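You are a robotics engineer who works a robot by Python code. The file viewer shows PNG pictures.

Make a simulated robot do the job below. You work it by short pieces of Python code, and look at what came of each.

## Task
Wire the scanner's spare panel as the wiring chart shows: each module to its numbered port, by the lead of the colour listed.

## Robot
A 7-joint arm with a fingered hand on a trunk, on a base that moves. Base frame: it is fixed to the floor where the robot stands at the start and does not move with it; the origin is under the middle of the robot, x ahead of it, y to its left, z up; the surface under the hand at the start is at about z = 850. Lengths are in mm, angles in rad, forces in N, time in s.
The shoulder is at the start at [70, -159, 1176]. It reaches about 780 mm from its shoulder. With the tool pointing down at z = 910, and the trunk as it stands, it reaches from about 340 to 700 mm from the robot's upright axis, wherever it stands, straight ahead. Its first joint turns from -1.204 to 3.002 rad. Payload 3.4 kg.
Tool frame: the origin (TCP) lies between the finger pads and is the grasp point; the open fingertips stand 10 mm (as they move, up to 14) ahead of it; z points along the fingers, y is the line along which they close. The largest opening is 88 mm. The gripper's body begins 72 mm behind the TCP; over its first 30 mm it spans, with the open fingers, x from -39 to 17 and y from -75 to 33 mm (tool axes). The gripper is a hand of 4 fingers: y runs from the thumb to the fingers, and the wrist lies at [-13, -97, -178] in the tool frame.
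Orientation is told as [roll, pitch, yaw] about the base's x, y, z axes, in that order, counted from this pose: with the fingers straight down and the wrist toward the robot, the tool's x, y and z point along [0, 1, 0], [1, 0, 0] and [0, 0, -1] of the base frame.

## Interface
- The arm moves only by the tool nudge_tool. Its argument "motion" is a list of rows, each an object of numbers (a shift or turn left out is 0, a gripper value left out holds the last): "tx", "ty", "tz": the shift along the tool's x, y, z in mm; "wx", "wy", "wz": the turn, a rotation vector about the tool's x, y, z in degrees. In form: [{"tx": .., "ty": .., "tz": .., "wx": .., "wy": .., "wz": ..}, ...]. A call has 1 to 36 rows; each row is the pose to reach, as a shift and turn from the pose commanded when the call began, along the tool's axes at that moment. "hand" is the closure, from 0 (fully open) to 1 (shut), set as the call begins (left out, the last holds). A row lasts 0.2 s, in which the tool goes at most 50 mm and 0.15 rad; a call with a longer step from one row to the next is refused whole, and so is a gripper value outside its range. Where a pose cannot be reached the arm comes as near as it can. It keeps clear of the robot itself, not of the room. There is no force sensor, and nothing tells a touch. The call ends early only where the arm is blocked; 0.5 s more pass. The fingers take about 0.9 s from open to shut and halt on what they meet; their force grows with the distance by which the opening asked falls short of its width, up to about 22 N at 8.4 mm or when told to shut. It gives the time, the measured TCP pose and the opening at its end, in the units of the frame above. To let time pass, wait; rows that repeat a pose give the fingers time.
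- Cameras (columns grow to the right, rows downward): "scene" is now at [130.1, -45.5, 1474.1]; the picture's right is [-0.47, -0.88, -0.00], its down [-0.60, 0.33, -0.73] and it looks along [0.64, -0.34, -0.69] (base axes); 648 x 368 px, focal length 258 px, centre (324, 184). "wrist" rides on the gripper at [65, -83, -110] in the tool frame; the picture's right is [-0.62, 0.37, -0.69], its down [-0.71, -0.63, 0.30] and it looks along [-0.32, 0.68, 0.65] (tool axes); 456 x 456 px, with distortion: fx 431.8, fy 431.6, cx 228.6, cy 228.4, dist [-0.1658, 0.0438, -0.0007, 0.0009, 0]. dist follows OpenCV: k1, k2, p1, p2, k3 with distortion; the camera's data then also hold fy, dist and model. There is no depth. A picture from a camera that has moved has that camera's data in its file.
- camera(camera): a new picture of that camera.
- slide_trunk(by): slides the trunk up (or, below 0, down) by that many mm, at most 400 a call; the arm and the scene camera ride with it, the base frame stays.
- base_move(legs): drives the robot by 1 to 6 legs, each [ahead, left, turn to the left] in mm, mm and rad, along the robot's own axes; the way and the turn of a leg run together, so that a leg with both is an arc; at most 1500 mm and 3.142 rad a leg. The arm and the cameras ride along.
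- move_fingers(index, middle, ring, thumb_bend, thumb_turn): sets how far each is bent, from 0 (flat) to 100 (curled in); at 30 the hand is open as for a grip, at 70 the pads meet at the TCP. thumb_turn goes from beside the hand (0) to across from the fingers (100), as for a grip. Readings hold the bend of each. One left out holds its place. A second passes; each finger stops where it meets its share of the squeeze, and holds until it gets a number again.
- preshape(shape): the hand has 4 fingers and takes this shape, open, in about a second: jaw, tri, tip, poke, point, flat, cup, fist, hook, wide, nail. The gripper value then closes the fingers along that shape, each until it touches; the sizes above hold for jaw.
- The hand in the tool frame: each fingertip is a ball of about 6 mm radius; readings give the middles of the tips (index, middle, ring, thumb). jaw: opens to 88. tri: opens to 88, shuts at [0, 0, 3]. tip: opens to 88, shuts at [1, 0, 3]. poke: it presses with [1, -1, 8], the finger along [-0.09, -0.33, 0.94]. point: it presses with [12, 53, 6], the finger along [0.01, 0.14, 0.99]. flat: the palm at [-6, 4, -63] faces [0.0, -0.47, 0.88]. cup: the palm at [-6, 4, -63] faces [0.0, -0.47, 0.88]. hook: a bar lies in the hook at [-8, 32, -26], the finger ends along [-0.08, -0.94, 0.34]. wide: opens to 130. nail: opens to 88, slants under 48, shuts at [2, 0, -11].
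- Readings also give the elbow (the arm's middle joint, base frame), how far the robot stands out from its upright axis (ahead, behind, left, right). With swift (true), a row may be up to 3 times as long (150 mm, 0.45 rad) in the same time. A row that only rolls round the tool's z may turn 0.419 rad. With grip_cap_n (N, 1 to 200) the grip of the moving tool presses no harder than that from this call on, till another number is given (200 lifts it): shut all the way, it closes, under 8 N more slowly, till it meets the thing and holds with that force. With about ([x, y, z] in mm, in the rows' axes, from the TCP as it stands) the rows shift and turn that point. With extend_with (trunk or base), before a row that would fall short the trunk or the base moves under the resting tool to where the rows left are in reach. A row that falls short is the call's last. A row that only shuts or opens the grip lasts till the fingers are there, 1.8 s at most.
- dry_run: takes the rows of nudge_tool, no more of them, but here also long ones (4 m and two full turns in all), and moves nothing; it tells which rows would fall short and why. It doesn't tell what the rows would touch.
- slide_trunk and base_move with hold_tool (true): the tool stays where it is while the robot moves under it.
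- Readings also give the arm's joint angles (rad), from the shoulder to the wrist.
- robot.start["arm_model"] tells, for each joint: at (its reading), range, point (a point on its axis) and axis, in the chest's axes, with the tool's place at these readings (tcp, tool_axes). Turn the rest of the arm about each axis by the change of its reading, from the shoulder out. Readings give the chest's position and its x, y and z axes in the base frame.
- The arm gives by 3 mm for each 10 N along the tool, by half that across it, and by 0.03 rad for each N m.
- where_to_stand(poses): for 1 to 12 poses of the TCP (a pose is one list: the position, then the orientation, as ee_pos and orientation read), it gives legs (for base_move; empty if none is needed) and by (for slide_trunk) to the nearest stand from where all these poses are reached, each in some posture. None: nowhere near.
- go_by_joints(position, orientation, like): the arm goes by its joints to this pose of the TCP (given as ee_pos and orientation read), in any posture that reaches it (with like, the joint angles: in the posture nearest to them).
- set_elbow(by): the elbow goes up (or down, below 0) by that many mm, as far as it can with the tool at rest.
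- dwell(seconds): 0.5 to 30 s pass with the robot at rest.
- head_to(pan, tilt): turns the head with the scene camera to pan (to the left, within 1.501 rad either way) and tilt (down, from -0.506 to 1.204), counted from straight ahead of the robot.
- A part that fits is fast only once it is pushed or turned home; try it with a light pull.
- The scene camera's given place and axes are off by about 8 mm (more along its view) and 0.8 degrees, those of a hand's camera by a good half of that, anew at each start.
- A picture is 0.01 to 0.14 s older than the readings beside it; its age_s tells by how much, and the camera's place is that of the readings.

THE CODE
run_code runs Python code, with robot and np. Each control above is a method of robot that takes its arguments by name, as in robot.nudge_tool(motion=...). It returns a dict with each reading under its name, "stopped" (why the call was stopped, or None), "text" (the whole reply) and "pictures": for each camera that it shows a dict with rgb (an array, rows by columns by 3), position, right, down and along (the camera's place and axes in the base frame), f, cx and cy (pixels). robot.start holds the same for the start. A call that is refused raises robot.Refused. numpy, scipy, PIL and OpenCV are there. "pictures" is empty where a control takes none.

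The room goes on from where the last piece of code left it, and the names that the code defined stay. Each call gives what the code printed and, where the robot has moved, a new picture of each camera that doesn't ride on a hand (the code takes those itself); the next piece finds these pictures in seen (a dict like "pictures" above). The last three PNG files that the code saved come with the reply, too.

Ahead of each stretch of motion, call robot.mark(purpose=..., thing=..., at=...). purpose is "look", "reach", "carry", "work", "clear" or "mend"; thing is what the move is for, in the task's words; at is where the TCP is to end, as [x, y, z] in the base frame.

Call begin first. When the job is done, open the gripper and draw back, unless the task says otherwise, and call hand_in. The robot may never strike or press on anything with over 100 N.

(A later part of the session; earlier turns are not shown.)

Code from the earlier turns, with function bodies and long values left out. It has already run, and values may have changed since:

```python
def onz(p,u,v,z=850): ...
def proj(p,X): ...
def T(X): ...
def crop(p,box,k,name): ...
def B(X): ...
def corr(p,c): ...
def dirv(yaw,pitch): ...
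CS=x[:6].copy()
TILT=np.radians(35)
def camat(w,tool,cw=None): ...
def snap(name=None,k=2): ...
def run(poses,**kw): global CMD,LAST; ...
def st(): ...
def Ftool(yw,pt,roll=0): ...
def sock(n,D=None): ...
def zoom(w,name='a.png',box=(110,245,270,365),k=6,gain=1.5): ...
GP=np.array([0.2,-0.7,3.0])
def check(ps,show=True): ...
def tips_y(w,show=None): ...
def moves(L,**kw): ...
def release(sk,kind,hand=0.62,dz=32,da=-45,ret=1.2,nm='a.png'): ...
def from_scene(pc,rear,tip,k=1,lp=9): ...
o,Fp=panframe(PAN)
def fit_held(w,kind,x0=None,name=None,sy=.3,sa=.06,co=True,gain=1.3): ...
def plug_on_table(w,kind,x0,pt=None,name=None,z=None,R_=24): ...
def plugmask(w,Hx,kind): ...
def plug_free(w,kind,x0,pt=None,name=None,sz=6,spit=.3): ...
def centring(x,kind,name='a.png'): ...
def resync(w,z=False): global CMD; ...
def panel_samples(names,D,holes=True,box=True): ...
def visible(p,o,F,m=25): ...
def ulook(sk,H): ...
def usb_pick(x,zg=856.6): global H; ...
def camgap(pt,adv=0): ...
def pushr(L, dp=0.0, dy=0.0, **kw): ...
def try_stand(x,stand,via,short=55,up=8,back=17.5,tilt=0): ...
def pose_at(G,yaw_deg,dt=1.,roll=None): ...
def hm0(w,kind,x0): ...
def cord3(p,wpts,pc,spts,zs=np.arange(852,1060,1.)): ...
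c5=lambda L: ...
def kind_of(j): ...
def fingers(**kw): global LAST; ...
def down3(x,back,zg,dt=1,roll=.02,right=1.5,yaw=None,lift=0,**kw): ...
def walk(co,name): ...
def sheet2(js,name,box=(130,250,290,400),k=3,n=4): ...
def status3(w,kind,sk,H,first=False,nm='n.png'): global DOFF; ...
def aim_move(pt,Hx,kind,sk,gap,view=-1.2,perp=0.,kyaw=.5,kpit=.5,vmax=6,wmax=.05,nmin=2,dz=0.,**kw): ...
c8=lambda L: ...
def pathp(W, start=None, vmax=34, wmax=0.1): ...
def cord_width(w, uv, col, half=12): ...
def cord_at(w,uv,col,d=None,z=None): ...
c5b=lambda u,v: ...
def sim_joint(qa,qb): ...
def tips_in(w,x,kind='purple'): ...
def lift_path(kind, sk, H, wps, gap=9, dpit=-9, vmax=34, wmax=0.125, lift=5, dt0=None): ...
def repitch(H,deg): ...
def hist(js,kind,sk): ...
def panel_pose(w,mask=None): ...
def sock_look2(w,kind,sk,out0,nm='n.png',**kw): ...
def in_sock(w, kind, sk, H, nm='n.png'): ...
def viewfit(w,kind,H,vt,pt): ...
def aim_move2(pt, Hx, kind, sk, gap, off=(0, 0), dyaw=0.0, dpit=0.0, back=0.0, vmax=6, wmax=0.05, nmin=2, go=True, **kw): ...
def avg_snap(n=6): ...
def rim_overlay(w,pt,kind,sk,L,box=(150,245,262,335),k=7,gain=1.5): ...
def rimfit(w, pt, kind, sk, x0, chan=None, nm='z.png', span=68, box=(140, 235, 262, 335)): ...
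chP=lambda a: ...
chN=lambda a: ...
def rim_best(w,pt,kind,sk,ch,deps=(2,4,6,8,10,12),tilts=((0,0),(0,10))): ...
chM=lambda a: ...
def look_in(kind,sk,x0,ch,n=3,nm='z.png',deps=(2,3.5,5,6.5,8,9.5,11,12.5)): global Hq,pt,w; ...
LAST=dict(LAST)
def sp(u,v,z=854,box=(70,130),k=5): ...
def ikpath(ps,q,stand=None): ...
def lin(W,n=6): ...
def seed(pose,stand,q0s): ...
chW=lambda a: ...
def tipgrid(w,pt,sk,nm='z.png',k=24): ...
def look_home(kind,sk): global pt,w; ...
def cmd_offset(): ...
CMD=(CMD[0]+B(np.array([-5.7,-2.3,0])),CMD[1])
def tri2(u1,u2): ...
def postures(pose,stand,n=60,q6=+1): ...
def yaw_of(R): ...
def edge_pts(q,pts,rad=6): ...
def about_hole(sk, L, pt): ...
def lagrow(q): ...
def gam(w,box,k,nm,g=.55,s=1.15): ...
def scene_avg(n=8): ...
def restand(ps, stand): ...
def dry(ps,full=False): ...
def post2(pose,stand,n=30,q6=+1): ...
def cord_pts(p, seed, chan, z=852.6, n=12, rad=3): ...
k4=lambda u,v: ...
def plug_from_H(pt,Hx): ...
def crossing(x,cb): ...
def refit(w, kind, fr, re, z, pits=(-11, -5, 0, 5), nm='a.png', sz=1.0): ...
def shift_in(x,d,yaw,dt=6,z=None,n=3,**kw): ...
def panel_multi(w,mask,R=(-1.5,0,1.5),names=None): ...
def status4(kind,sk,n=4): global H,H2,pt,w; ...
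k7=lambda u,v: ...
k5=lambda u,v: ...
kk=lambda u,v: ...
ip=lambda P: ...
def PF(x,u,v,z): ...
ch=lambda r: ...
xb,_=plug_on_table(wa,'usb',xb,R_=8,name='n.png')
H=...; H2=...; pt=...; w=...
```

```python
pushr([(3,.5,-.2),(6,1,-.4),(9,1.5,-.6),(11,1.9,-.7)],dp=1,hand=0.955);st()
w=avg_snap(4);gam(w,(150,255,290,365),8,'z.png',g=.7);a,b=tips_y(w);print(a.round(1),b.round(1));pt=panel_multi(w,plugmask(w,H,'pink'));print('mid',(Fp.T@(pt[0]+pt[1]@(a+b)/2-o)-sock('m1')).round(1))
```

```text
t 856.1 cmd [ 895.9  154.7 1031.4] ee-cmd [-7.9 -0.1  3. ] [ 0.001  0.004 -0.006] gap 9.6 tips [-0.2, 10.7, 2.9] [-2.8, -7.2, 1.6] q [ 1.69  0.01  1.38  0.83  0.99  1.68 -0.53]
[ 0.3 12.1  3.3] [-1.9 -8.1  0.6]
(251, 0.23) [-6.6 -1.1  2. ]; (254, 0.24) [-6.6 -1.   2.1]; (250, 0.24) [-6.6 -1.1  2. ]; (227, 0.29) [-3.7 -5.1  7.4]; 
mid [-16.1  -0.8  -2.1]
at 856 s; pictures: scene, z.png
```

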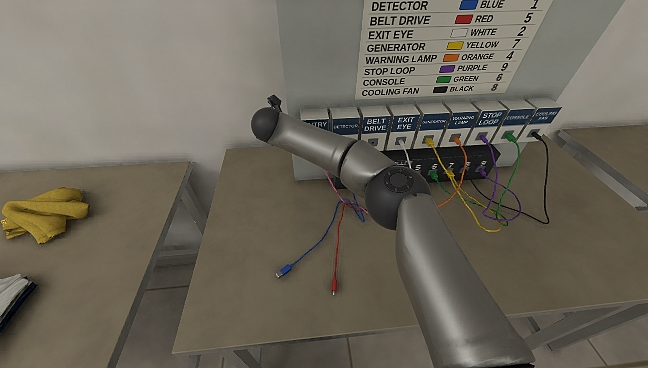

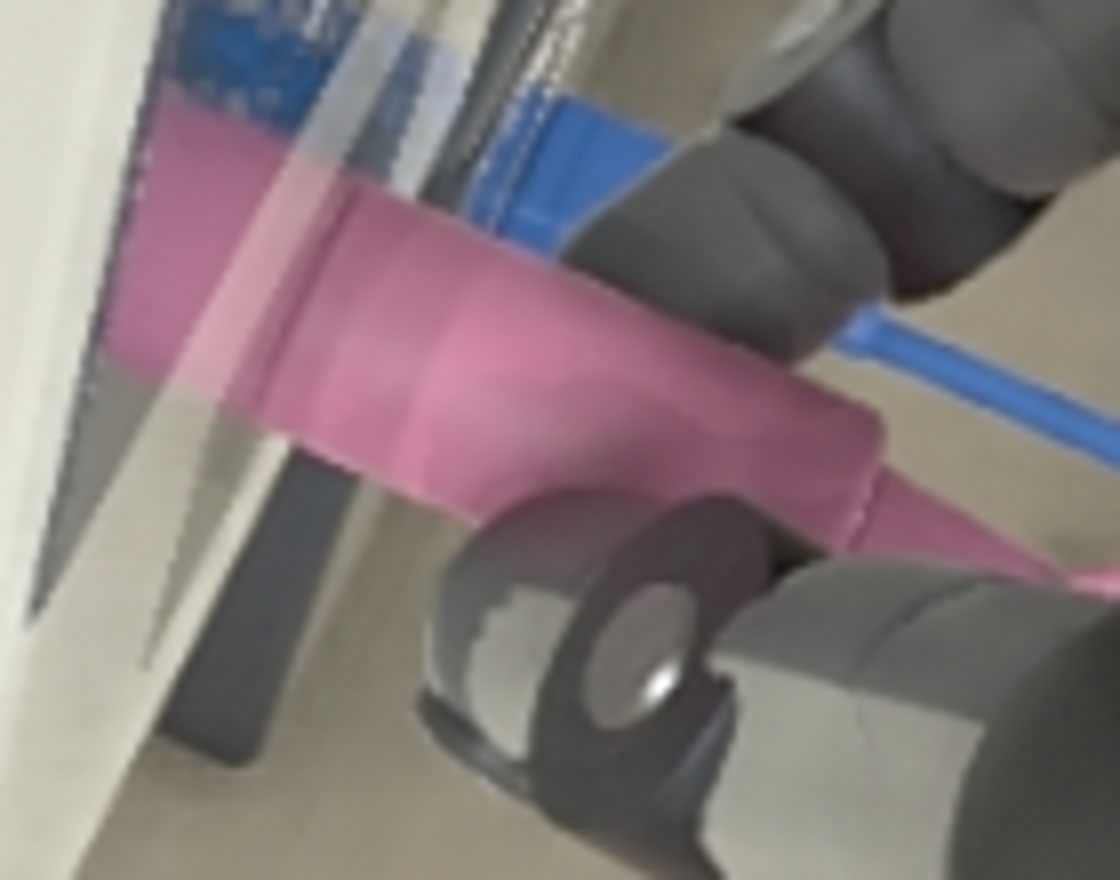

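```python
moves([(-4,-.7,.3),(-8,-1.5,.7),(-11,-2,1)]);st()
w=avg_snap(4);gam(w,(150,255,290,365),8,'z.png',g=.7);a,b=tips_y(w);print(a.round(1),b.round(1))
```

```text
t 857.3 cmd [ 884.9  152.7 1032.4] ee-cmd [-0.4  0.6 -0.3] [ 0.003 -0.    -0.   ] gap 9.0 tips [1.7, 9.3, 2.7] [1.3, -8.3, 1.7] q [ 1.7   0.06  1.38  0.94  0.99  1.7  -0.49]
[ 1.  11.2  3.8] [ 0.1 -8.5  1.9]
at 857 s; pictures: scene, z.png
```

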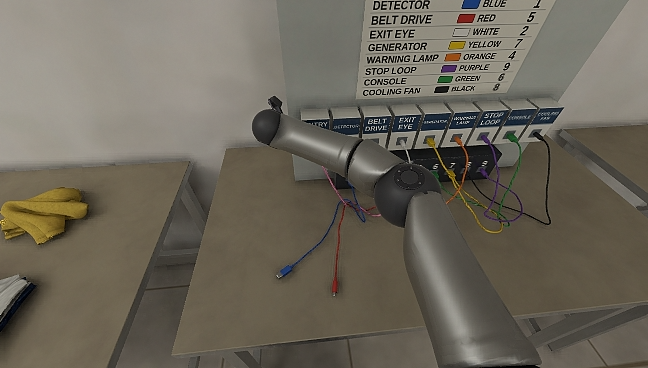

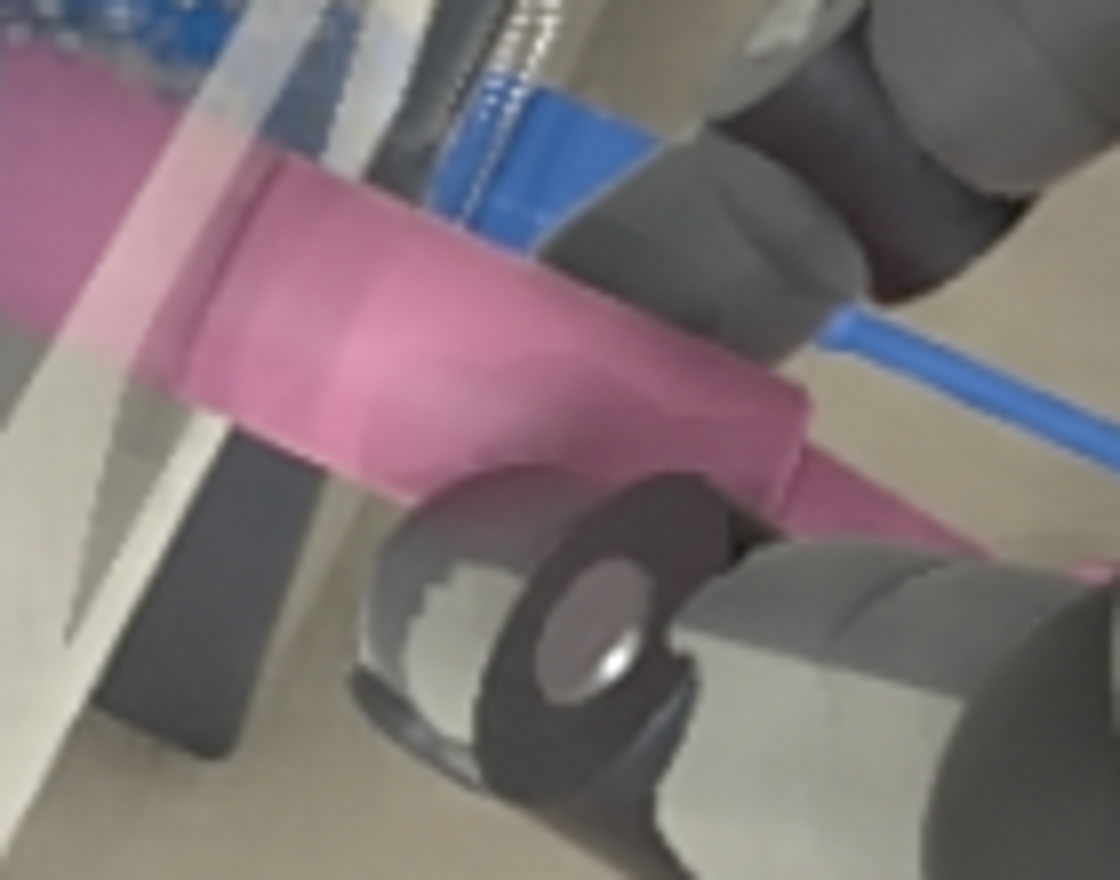

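```python
moves([(-2.2,-.4,.2)]);st()
w=avg_snap(4);gam(w,(150,255,290,365),8,'z.png',g=.7);a,b=tips_y(w);print(a.round(1),b.round(1))
```

```text
t 857.9 cmd [ 882.7  152.3 1032.6] ee-cmd [ 1.5  0.5 -0.4] [ 0.002  0.001 -0.001] gap 9.0 tips [4.1, 9.9, 4.0] [1.6, -8.7, 2.1] q [ 1.7   0.07  1.38  0.95  0.99  1.71 -0.48]
[ 2.6 12.1  4.9] [ 0.7 -8.1  2.3]
at 858 s; pictures: scene, z.png
```

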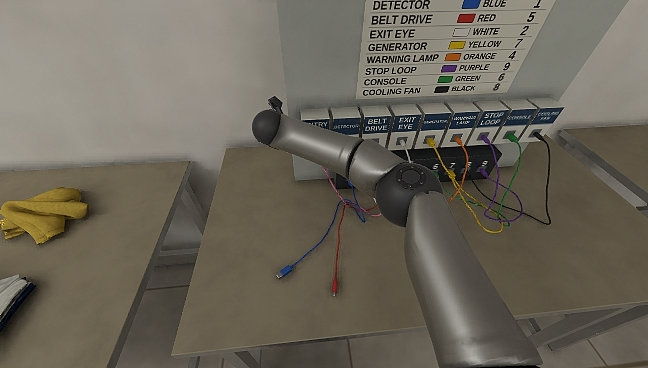

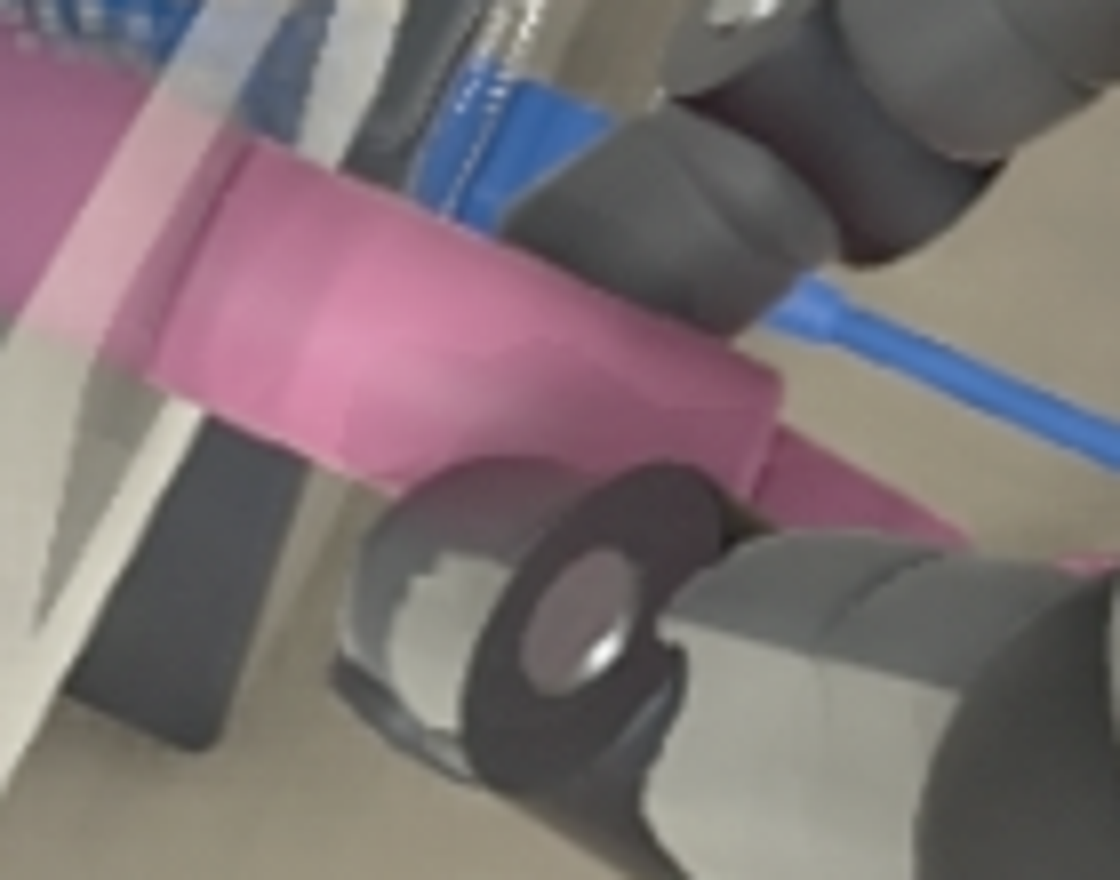

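```python
w,pt=release('m1','pink',hand=0.72,ret=1.5)
sp_=scene_avg(8);pc=corr(sp_,CS);gam(sp_,(260,150,470,320),7,'s.png',g=.8,s=1.3);crop(w,(0,0,456,456),2,'z.png')
```

```text
t 859.7 cmd [ 839.2  152.3 1064.6] ee-cmd [-0.3  1.4 -0.1] [ 0.002 -0.002 -0.001] gap 23.9 tips [-0.5, 18.0, 4.0] [0.8, -18.6, 2.7] q [ 1.84  0.18  1.34  1.25  1.12  1.81 -0.36]
panel m1 m7 tool corr [0.24 0.7  0.77] [ 0.    -0.002 -0.001] sd [0.1  0.12 0.25] n,med (300, 0.07)
socketed out 0.1 axis left,up [3.  5.6] sd [0.5 0.9] off [ 0.02 -0.03] 64 0.26
at 860 s; pictures: scene, a.png, s.png, z.png
```

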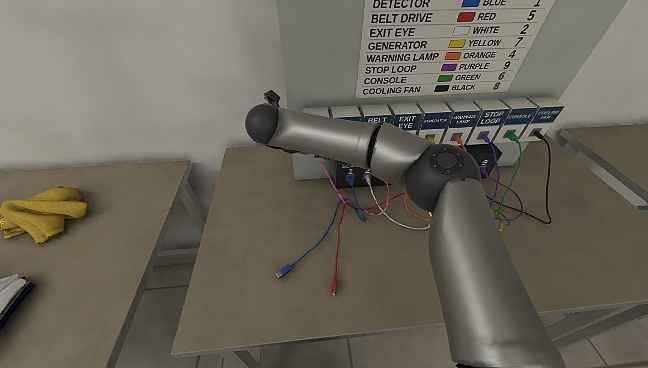

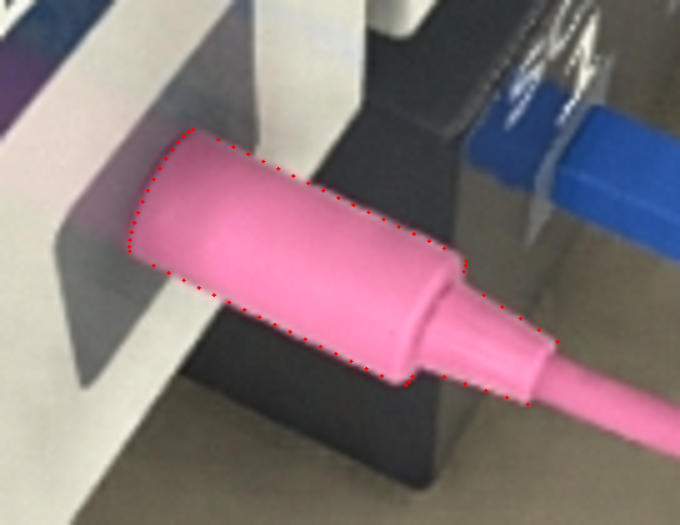

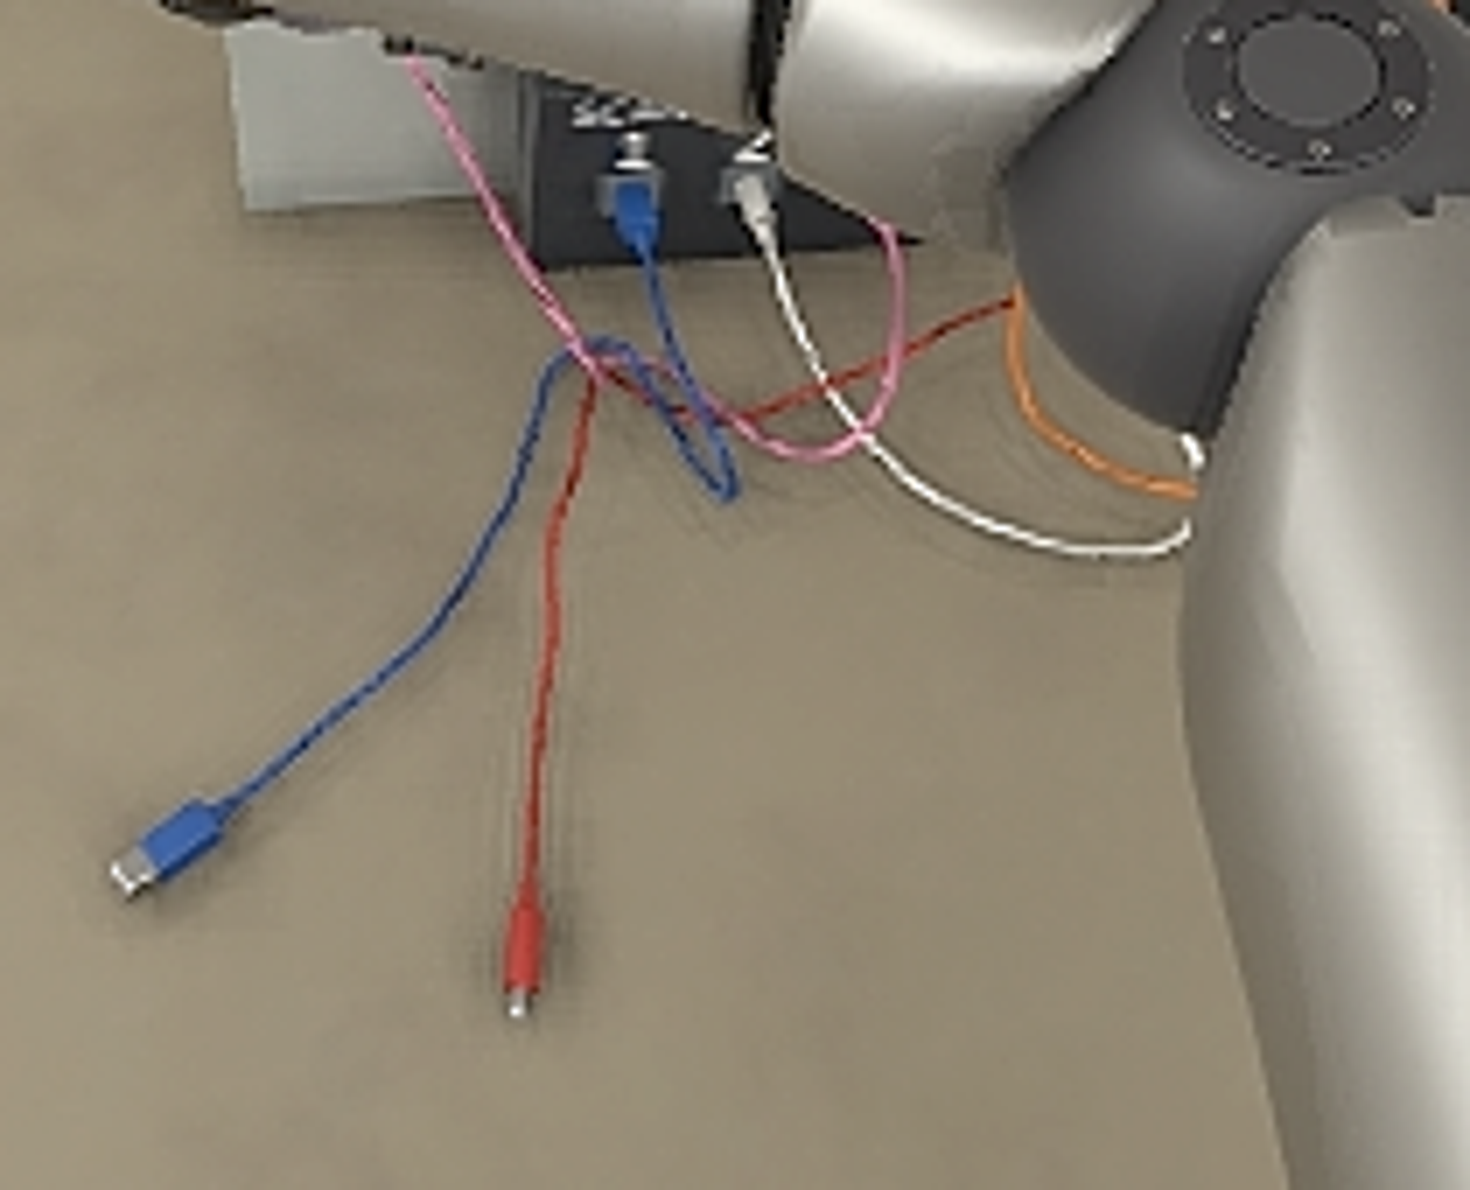

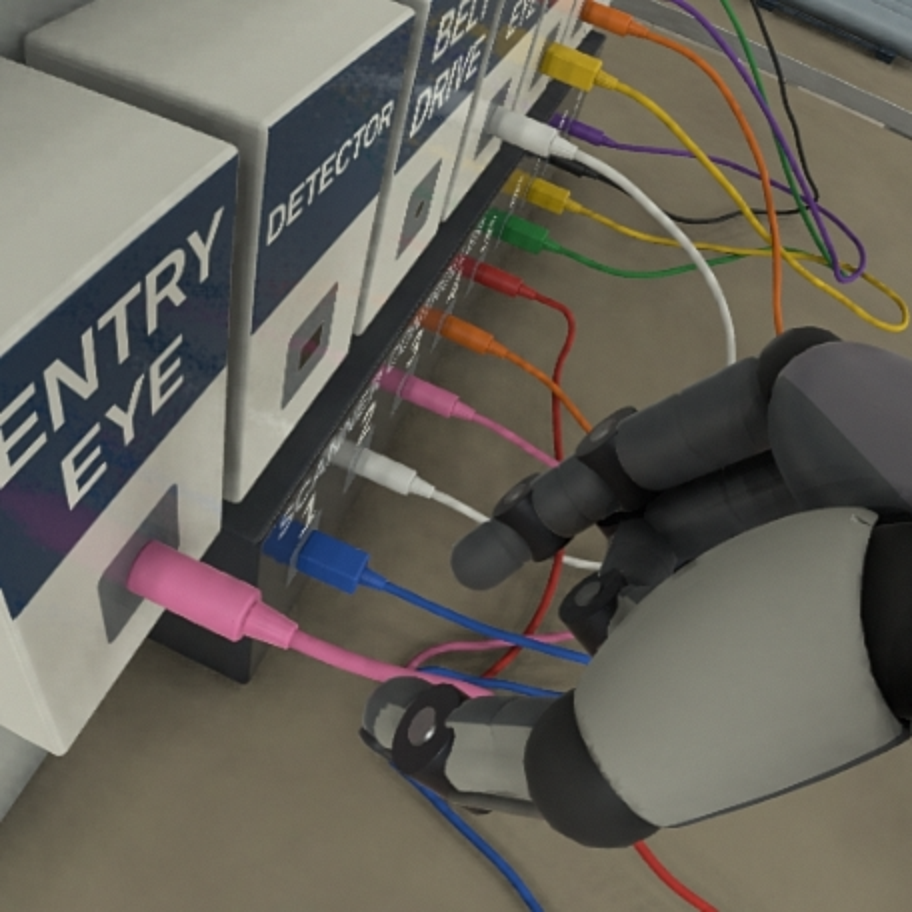

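```python
xr=from_scene(pc,k7(525,912),k7(516,1016),k=7)
G=xr[:3]-dirv(xr[3],0)*17.5+[-1.5,-2,0];G[2]=856.5;yw=np.degrees(xr[3])
p1,R1=pose_at(G,yw,-4,.02);p1=p1-R1[:,2]*58+[0,0,8];g1=T(p1+R1@GP);print(g1,yw)
ps=pathp([(775,165,1070,18,0),(700,175,985,62,2),(655,160,930,105,0),(*g1,yw,-3)],vmax=44,wmax=.135)
for ya in (160,88):
    tail=[pose_at(G,yw,-7,.02),pose_at(G,yw+8,-7,.02),pose_at((640,170,880),(yw+ya)/2,-4,.02),pose_at((673,203,860),ya,6,.02),pose_at((673,203,860),ya+10,6,.02),pose_at((680,180,900),(ya+80)/2,6,.02),pose_at((700,130,930),70,4,.02),pose_at((750,50,1000),35,2,.02),pose_at((800,0,1035),10,2,.02),pose_at((868,-8,1033),0,0,.02),pose_at((902,-6,1033),0,0,.02)]
    print(len(ps),dry(ps+tail[:36-len(ps)]))
    Q,m,e=ikpath(ps+tail,np.array(LAST['joint angles']));print(Q[2:len(ps):4].round(2));print(Q[-11:].round(2),e)
```

```text
scene: front [576.4 141.  856.5] yaw 168 len 36
[621.441 129.985 914.206] 167.78273762198444
25 every row is in reach
[[ 1.91  0.41  1.36  1.74  1.08  1.76 -0.35]
 [ 1.88  0.71  1.28  2.19  0.84  1.43 -0.51]
 [ 1.8   0.97  1.13  2.31  0.62  0.91 -0.88]
 [ 1.97  1.03  0.81  2.18  0.99  0.33 -1.62]
 [ 2.32  0.36  0.12  1.95  1.02 -0.6  -1.64]
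 [ 2.22  0.21  0.08  1.71  0.69 -0.98 -1.65]]
[[ 2.11  0.22  0.12  1.77  0.67 -0.82 -1.85]
 [ 2.08  0.16  0.13  1.7   0.59 -0.91 -1.86]
 [ 2.07  0.12  0.15  1.57  0.71 -0.94 -1.65]
 [ 1.84  0.05  0.17  1.2   0.74 -1.14 -1.43]
 [ 1.77 -0.01  0.16  1.03  0.66 -1.29 -1.42]
 [ 2.13  0.4   0.26  1.82  1.17 -0.52 -1.58]
 [ 2.41  0.11  0.07  2.25  2.82 -0.69 -2.28]
 [ 2.61 -0.37 -0.18  2.19  2.83 -0.36 -1.37]
 [ 2.56 -0.37 -0.2   1.89  2.12  0.22 -0.35]
 [ 2.35 -0.2  -0.07  1.43  2.21  0.66 -0.53]
 [ 2.23 -0.15 -0.05  1.21  2.24  0.75 -0.63]] 0.084
25 every row is in reach
[[ 1.91  0.41  1.36  1.74  1.08  1.76 -0.35]
 [ 1.88  0.71  1.28  2.19  0.84  1.43 -0.51]
 [ 1.8   0.97  1.13  2.31  0.62  0.91 -0.88]
 [ 1.97  1.03  0.81  2.18  0.99  0.33 -1.62]
 [ 2.32  0.36  0.12  1.95  1.02 -0.6  -1.64]
 [ 2.22  0.21  0.08  1.71  0.69 -0.98 -1.65]]
[[ 2.11  0.22  0.12  1.77  0.67 -0.82 -1.85]
 [ 2.08  0.16  0.13  1.7   0.59 -0.91 -1.86]
 [ 2.17  0.46  0.28  1.96  1.13 -0.35 -1.8 ]
 [ 1.19  0.96  1.41  2.1   0.33  0.6  -1.11]
 [ 1.34  0.95  1.27  2.01  0.55  0.38 -1.35]
 [ 1.26  1.05  1.45  2.19  0.46  0.67 -1.15]
 [ 1.31  1.14  1.51  2.25  0.5   0.87 -1.05]
 [ 1.44  1.07  1.64  2.19  0.64  1.44 -0.77]
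 [ 1.52  0.88  1.69  1.89  0.69  1.74 -0.62]
 [ 1.54  0.63  1.67  1.43  0.69  1.73 -0.66]
 [ 1.55  0.52  1.67  1.21  0.68  1.64 -0.73]] 0.0
at 860 s; pictures: scene
```

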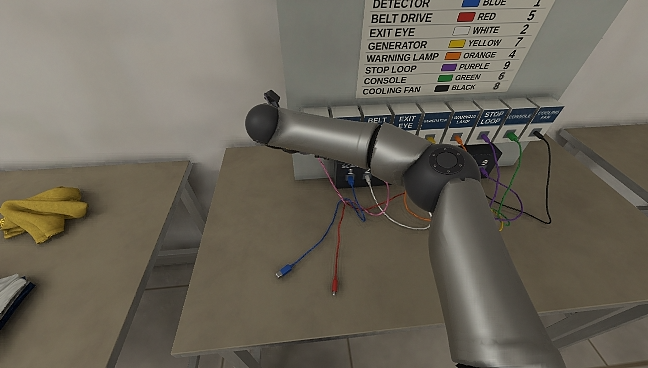

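```python
if check(ps):
    robot.mark(purpose='reach',thing='red lead plug',at=B(G).tolist())
    run(ps,hand=0.74);st();w=avg_snap(4);crop(w,(0,0,456,456),2,'z.png')
    xr,_=plug_on_table(w,'red',xr,name='a.png',R_=24)
```

```text
25 rows; every row is in reach | model end q [ 2.19  0.18  0.09  1.65  0.62 -1.05 -1.68] margin 0.2
t 865.0 cmd [623.3 130.3 916.6] ee-cmd [-1.6 -0.   1.9] [ 0.001 -0.003 -0.007] gap 23.4 tips [0.0, 16.8, 3.9] [0.8, -18.6, 2.7] q [ 2.18  0.26  0.16  1.66  0.52 -0.99 -1.6 ]
plug [575.2 135.6 856.8] yaw,pitch [170.5  -0.5] n 69 med 0.26
at 865 s; pictures: scene, z.png, a.png
```

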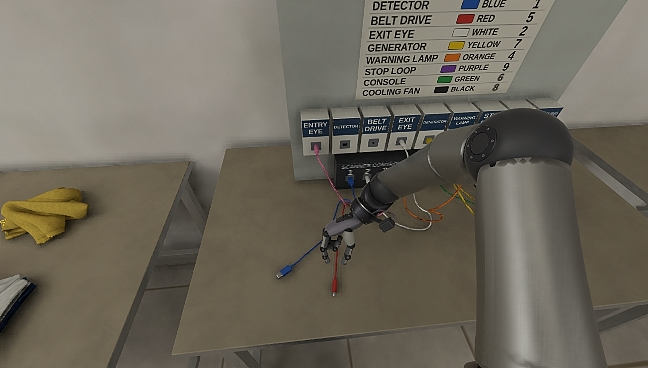

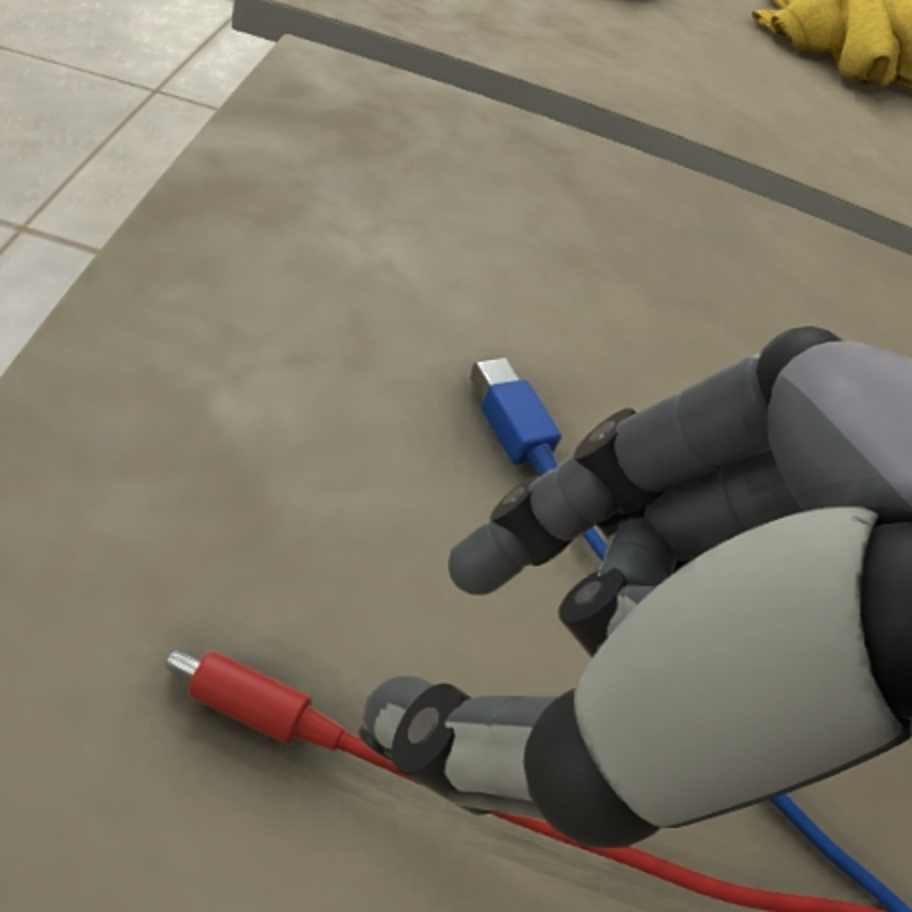

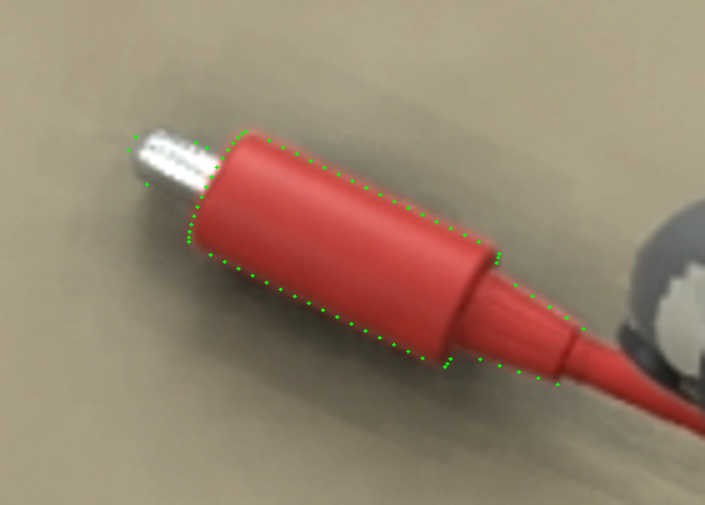

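```python
for pit in (0,-.1,-.2):
    x0=xr.copy();x0[4]=pit;x0[2]=856.4;plug_free(w,'red',x0,sz=.5)
pw=camat(w,w['tool']);pw['rgb']=w['rgb'];sp_=scene_avg(8);pc=corr(sp_,CS)
gam(sp_,(265,225,365,305),12,'s.png',g=.8,s=1.3)
xb,_=plug_on_table(w,'usb',xb,R_=10,name='n.png')
for z in (852.6,855.5):
    f=lambda c:np.polyval(np.polyfit(c[:,1],c[:,0],1),[225,215,205,195]).round(1)
    print(z,'scene',f(cord_pts(pc,[k4(376,538),k4(432,497)],ch,z=z,n=6)),'wrist',T(onz(pw,297,271,z)).round(1),T(onz(pw,392,402,z)).round(1),T(onz(pw,445,450,z)).round(1))
# red cord: rays of the wrist picture against the scene picture
for u,v in [(185,378),(270,415),(370,447),(450,460)]:
    print((u,v),[ (z,T(onz(pw,u,v,z))[:2].round(0).tolist(),proj(pc,onz(pw,u,v,z))[0].round(1).tolist()) for z in (853,865,880)])
```

```text
plug [575.2 135.7 856.5] yaw,pitch [170.1  -1.6] sd [0.1 0.2 0.4] [0.5 1.2] n 69 med 0.23
plug [575.2 135.7 856.5] yaw,pitch [169.9  -1.9] sd [0.1 0.2 0.4] [0.5 1.2] n 69 med 0.24
plug [576.9 135.5 856.3] yaw,pitch [160.7 -23.5] sd [0.1 0.2 0.4] [0.6 1.1] n 66 med 0.18
plug [631.3 259.8 855.6] yaw,pitch [124.8  -1.    0.3] n 80 med 0.13
852.6 scene [661.7 669.9 678.1 686.4] wrist [668.4 212.6 852.6] [728.6 145.5 852.6] [759.9 125.7 852.6]
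855.5 scene [660.  668.2 676.5 684.7] wrist [667.4 210.2 855.5] [726.7 144.1 855.5] [757.6 124.6 855.5]
(185, 378) [(853, [619.0, 130.0], [335.9, 274.0]), (865, [618.0, 125.0], [338.1, 272.0]), (880, [617.0, 119.0], [341.0, 269.4])]
(270, 415) [(853, [662.0, 123.0], [336.2, 257.9]), (865, [658.0, 118.0], [338.3, 256.7]), (880, [654.0, 113.0], [341.1, 255.2])]
(370, 447) [(853, [715.0, 119.0], [335.1, 240.2]), (865, [708.0, 115.0], [337.1, 239.9]), (880, [699.0, 109.0], [339.8, 239.4])]
(450, 460) [(853, [762.0, 121.0], [332.3, 226.0]), (865, [752.0, 116.0], [334.4, 226.3]), (880, [740.0, 111.0], [337.1, 226.6])]
at 865 s; pictures: s.png, n.png
```

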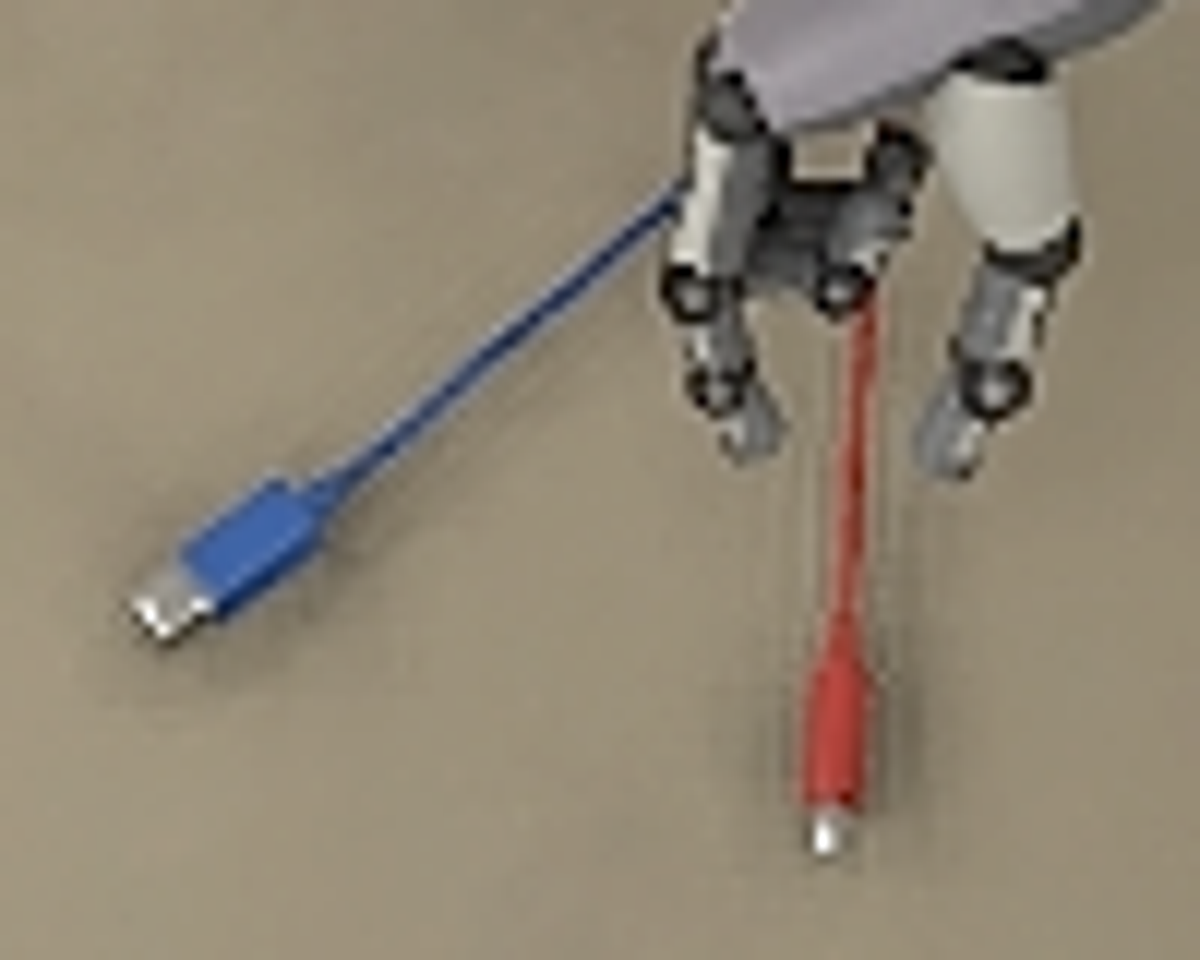

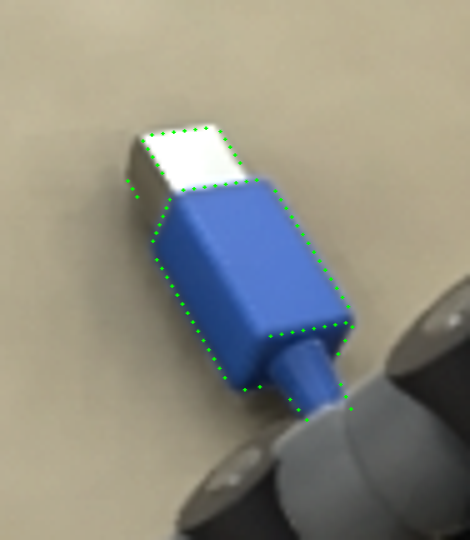

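```python
resync(w)
if down3(xr,17.5,855.7,dt=-7,roll=.02,right=.7):
    xr=centring(xr,'red')
```

```text
t 866.7 cmd [594.2 133.9 858.2] ee-cmd [-1.9 -0.1  2.3] [ 0.002 -0.002 -0.004] gap 23.8 tips [0.0, 16.8, 3.9] [0.8, -18.6, 2.7] q [ 2.08  0.28  0.19  1.75  0.52 -0.8  -1.77]
plug [575.1 135.  857. ] yaw,pitch [172.1  -0.5] n 64 med 0.36
I [-16.6 -18.   -1. ] T [-17.1  18.4   0.9] hand yaw -189.4
at 867 s; pictures: scene, a.png
```

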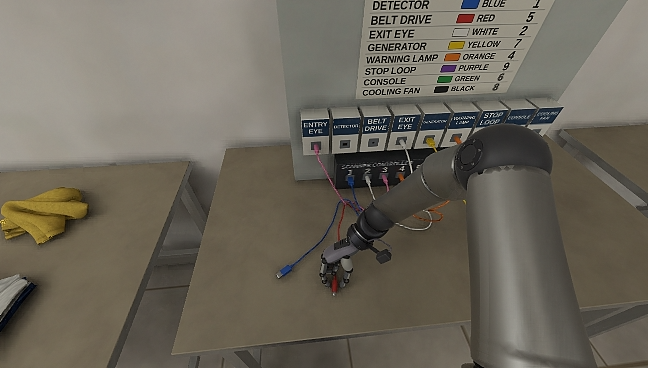

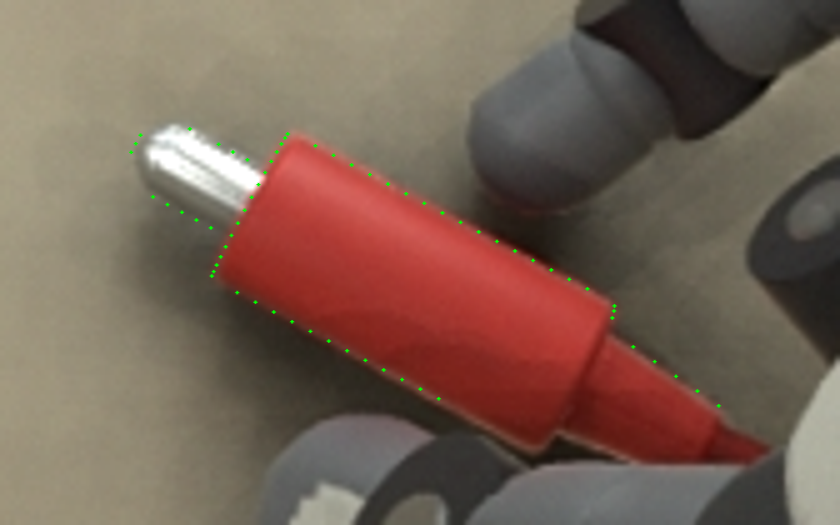

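```python
w=avg_snap(4)
for pit in (-.05,-.12,-.2,-.3):
    pw=camat(w,w['tool']);x0=xr.copy();x0[4]=pit;x0[2]=856.4;x0[3]+=pit*.5;x0[0]+=1;x,med=plug_free(w,'red',x0,sz=.3,name='a.png' if pit==-.2 else None);tips_in(w,x)
```

```text
plug [576.2 135.1 856.7] yaw,pitch [165.1 -10.9] sd [0.1 0.2 0.3] [0.9 1.3] n 58 med 0.31
I [-12.9 -19.5  -3.2] T [-18.1  16.5  -2.3] uI 14.82 uT -15.17 SUM -0.35 tips z 856.0 857.9
plug [575.8 135.1 856.7] yaw,pitch [167.7  -7.3] sd [0.1 0.2 0.3] [0.9 1.4] n 61 med 0.38
I [-14.2 -19.   -2.5] T [-17.9  17.2  -1.1] uI 14.81 uT -15.20 SUM -0.39 tips z 856.0 857.9
plug [575.8 135.1 856.7] yaw,pitch [167.7  -7.3] sd [0.1 0.2 0.3] [0.9 1.4] n 62 med 0.37
I [-14.2 -19.   -2.6] T [-17.8  17.2  -1.1] uI 14.80 uT -15.21 SUM -0.41 tips z 856.0 857.9
plug [575.8 135.1 856.7] yaw,pitch [167.7  -7.3] sd [0.1 0.2 0.3] [0.9 1.4] n 62 med 0.37
I [-14.3 -19.   -2.6] T [-17.8  17.2  -1.1] uI 14.80 uT -15.21 SUM -0.41 tips z 856.0 857.9
at 867 s; pictures: a.png
```

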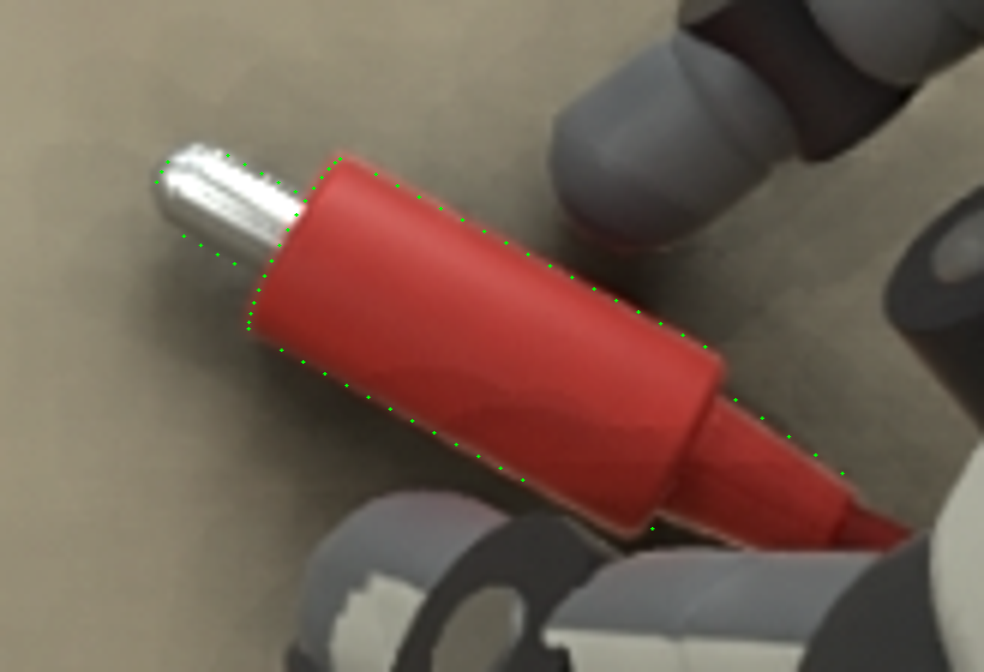

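```python
YCUT=np.radians(-150)
run([CMD]*2,hand=0.945);st()
w=avg_snap(2);H=hm0(w,'red',np.r_[GP+Ftool(0,TILT-.12)[:,0]*17,0,TILT-.12]);fit_held(w,'red',H,name='a.png',co=False)
```

```text
t 868.4 cmd [594.2 133.9 858.2] ee-cmd [-1.9 -0.6  1.8] [ 0.001 -0.003 -0.003] gap 9.0 tips [1.5, 10.2, 2.2] [-0.1, -9.0, 1.2] q [ 2.08  0.28  0.19  1.75  0.52 -0.8  -1.77]
t 868.4 SUM 0.30 diff 16.05 span 19.8 mid [-16.   -0.    0.2] ang [-1.2 -3. ] I [ 0.4 10.5  3.4] T [-0.1 -9.3  1.8]
held [13.66  0.18 11.25] yaw,pitch(,roll) [-1.3 -3. ] mid in plug [-16.   -0.1   0.2] span 19.8 n 47 med 0.24
at 868 s; pictures: scene, a.png
```

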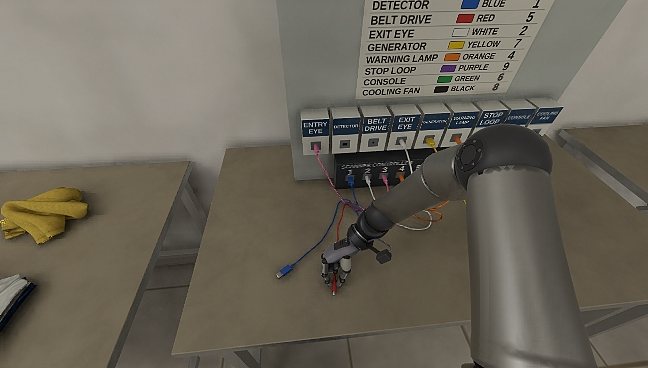

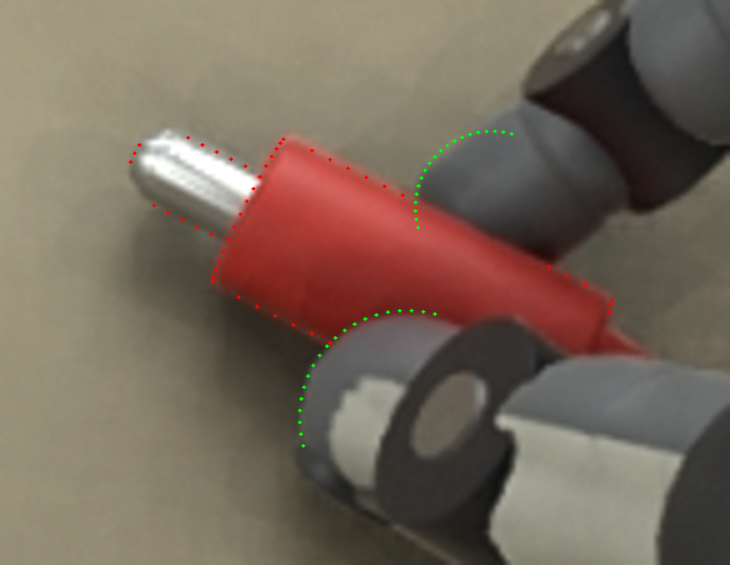

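```python
Ga=np.array([675.6,199.6,862.8]);G0=T(CMD[0]+CMD[1]@GP)
pre=[(CMD[0]+[0,0,6],CMD[1])]
ps=pre+pathp([(G0[0]+18,G0[1]+18,878,169,-6),(Ga[0]-10,Ga[1]-9,876,166,-2),(*Ga,165,0)],start=pre[-1],vmax=30,wmax=.125)
if check(ps):
    robot.mark(purpose='carry',thing='red lead plug',at=B(Ga).tolist())
    run(ps);st();w=snap();zoom(w,'z.png',k=5);crop(w,(0,100,456,456),3,'a.png')
    H=hm0(w,'red',H);x=plug_from_H(w['tool'],H);print(x[:3].round(1),np.degrees(x[3:]).round(1))
```

```text
7 rows; every row is in reach | model end q [ 1.86  0.08  0.25  1.21  0.59 -1.07 -1.45] margin 0.48
t 870.5 cmd [677.6 199.8 865.1] ee-cmd [ 0.5  0.7 -0.1] [-0.002 -0.006 -0.003] gap 9.1 tips [-0.2, 11.2, 2.7] [-0.1, -9.0, 1.2] q [ 1.86  0.08  0.25  1.23  0.6  -1.06 -1.46]
t 870.5 SUM -0.05 diff 17.44 span 21.5 mid [-15.8   0.1   0.1] ang [-1.8 -1.6] I [ 0.6 11.4  3.6] T [ -0.1 -10.1   1.8]
[660.9 204.9 863.3] [166.7   1.5]
at 871 s; pictures: scene, z.png, a.png
```

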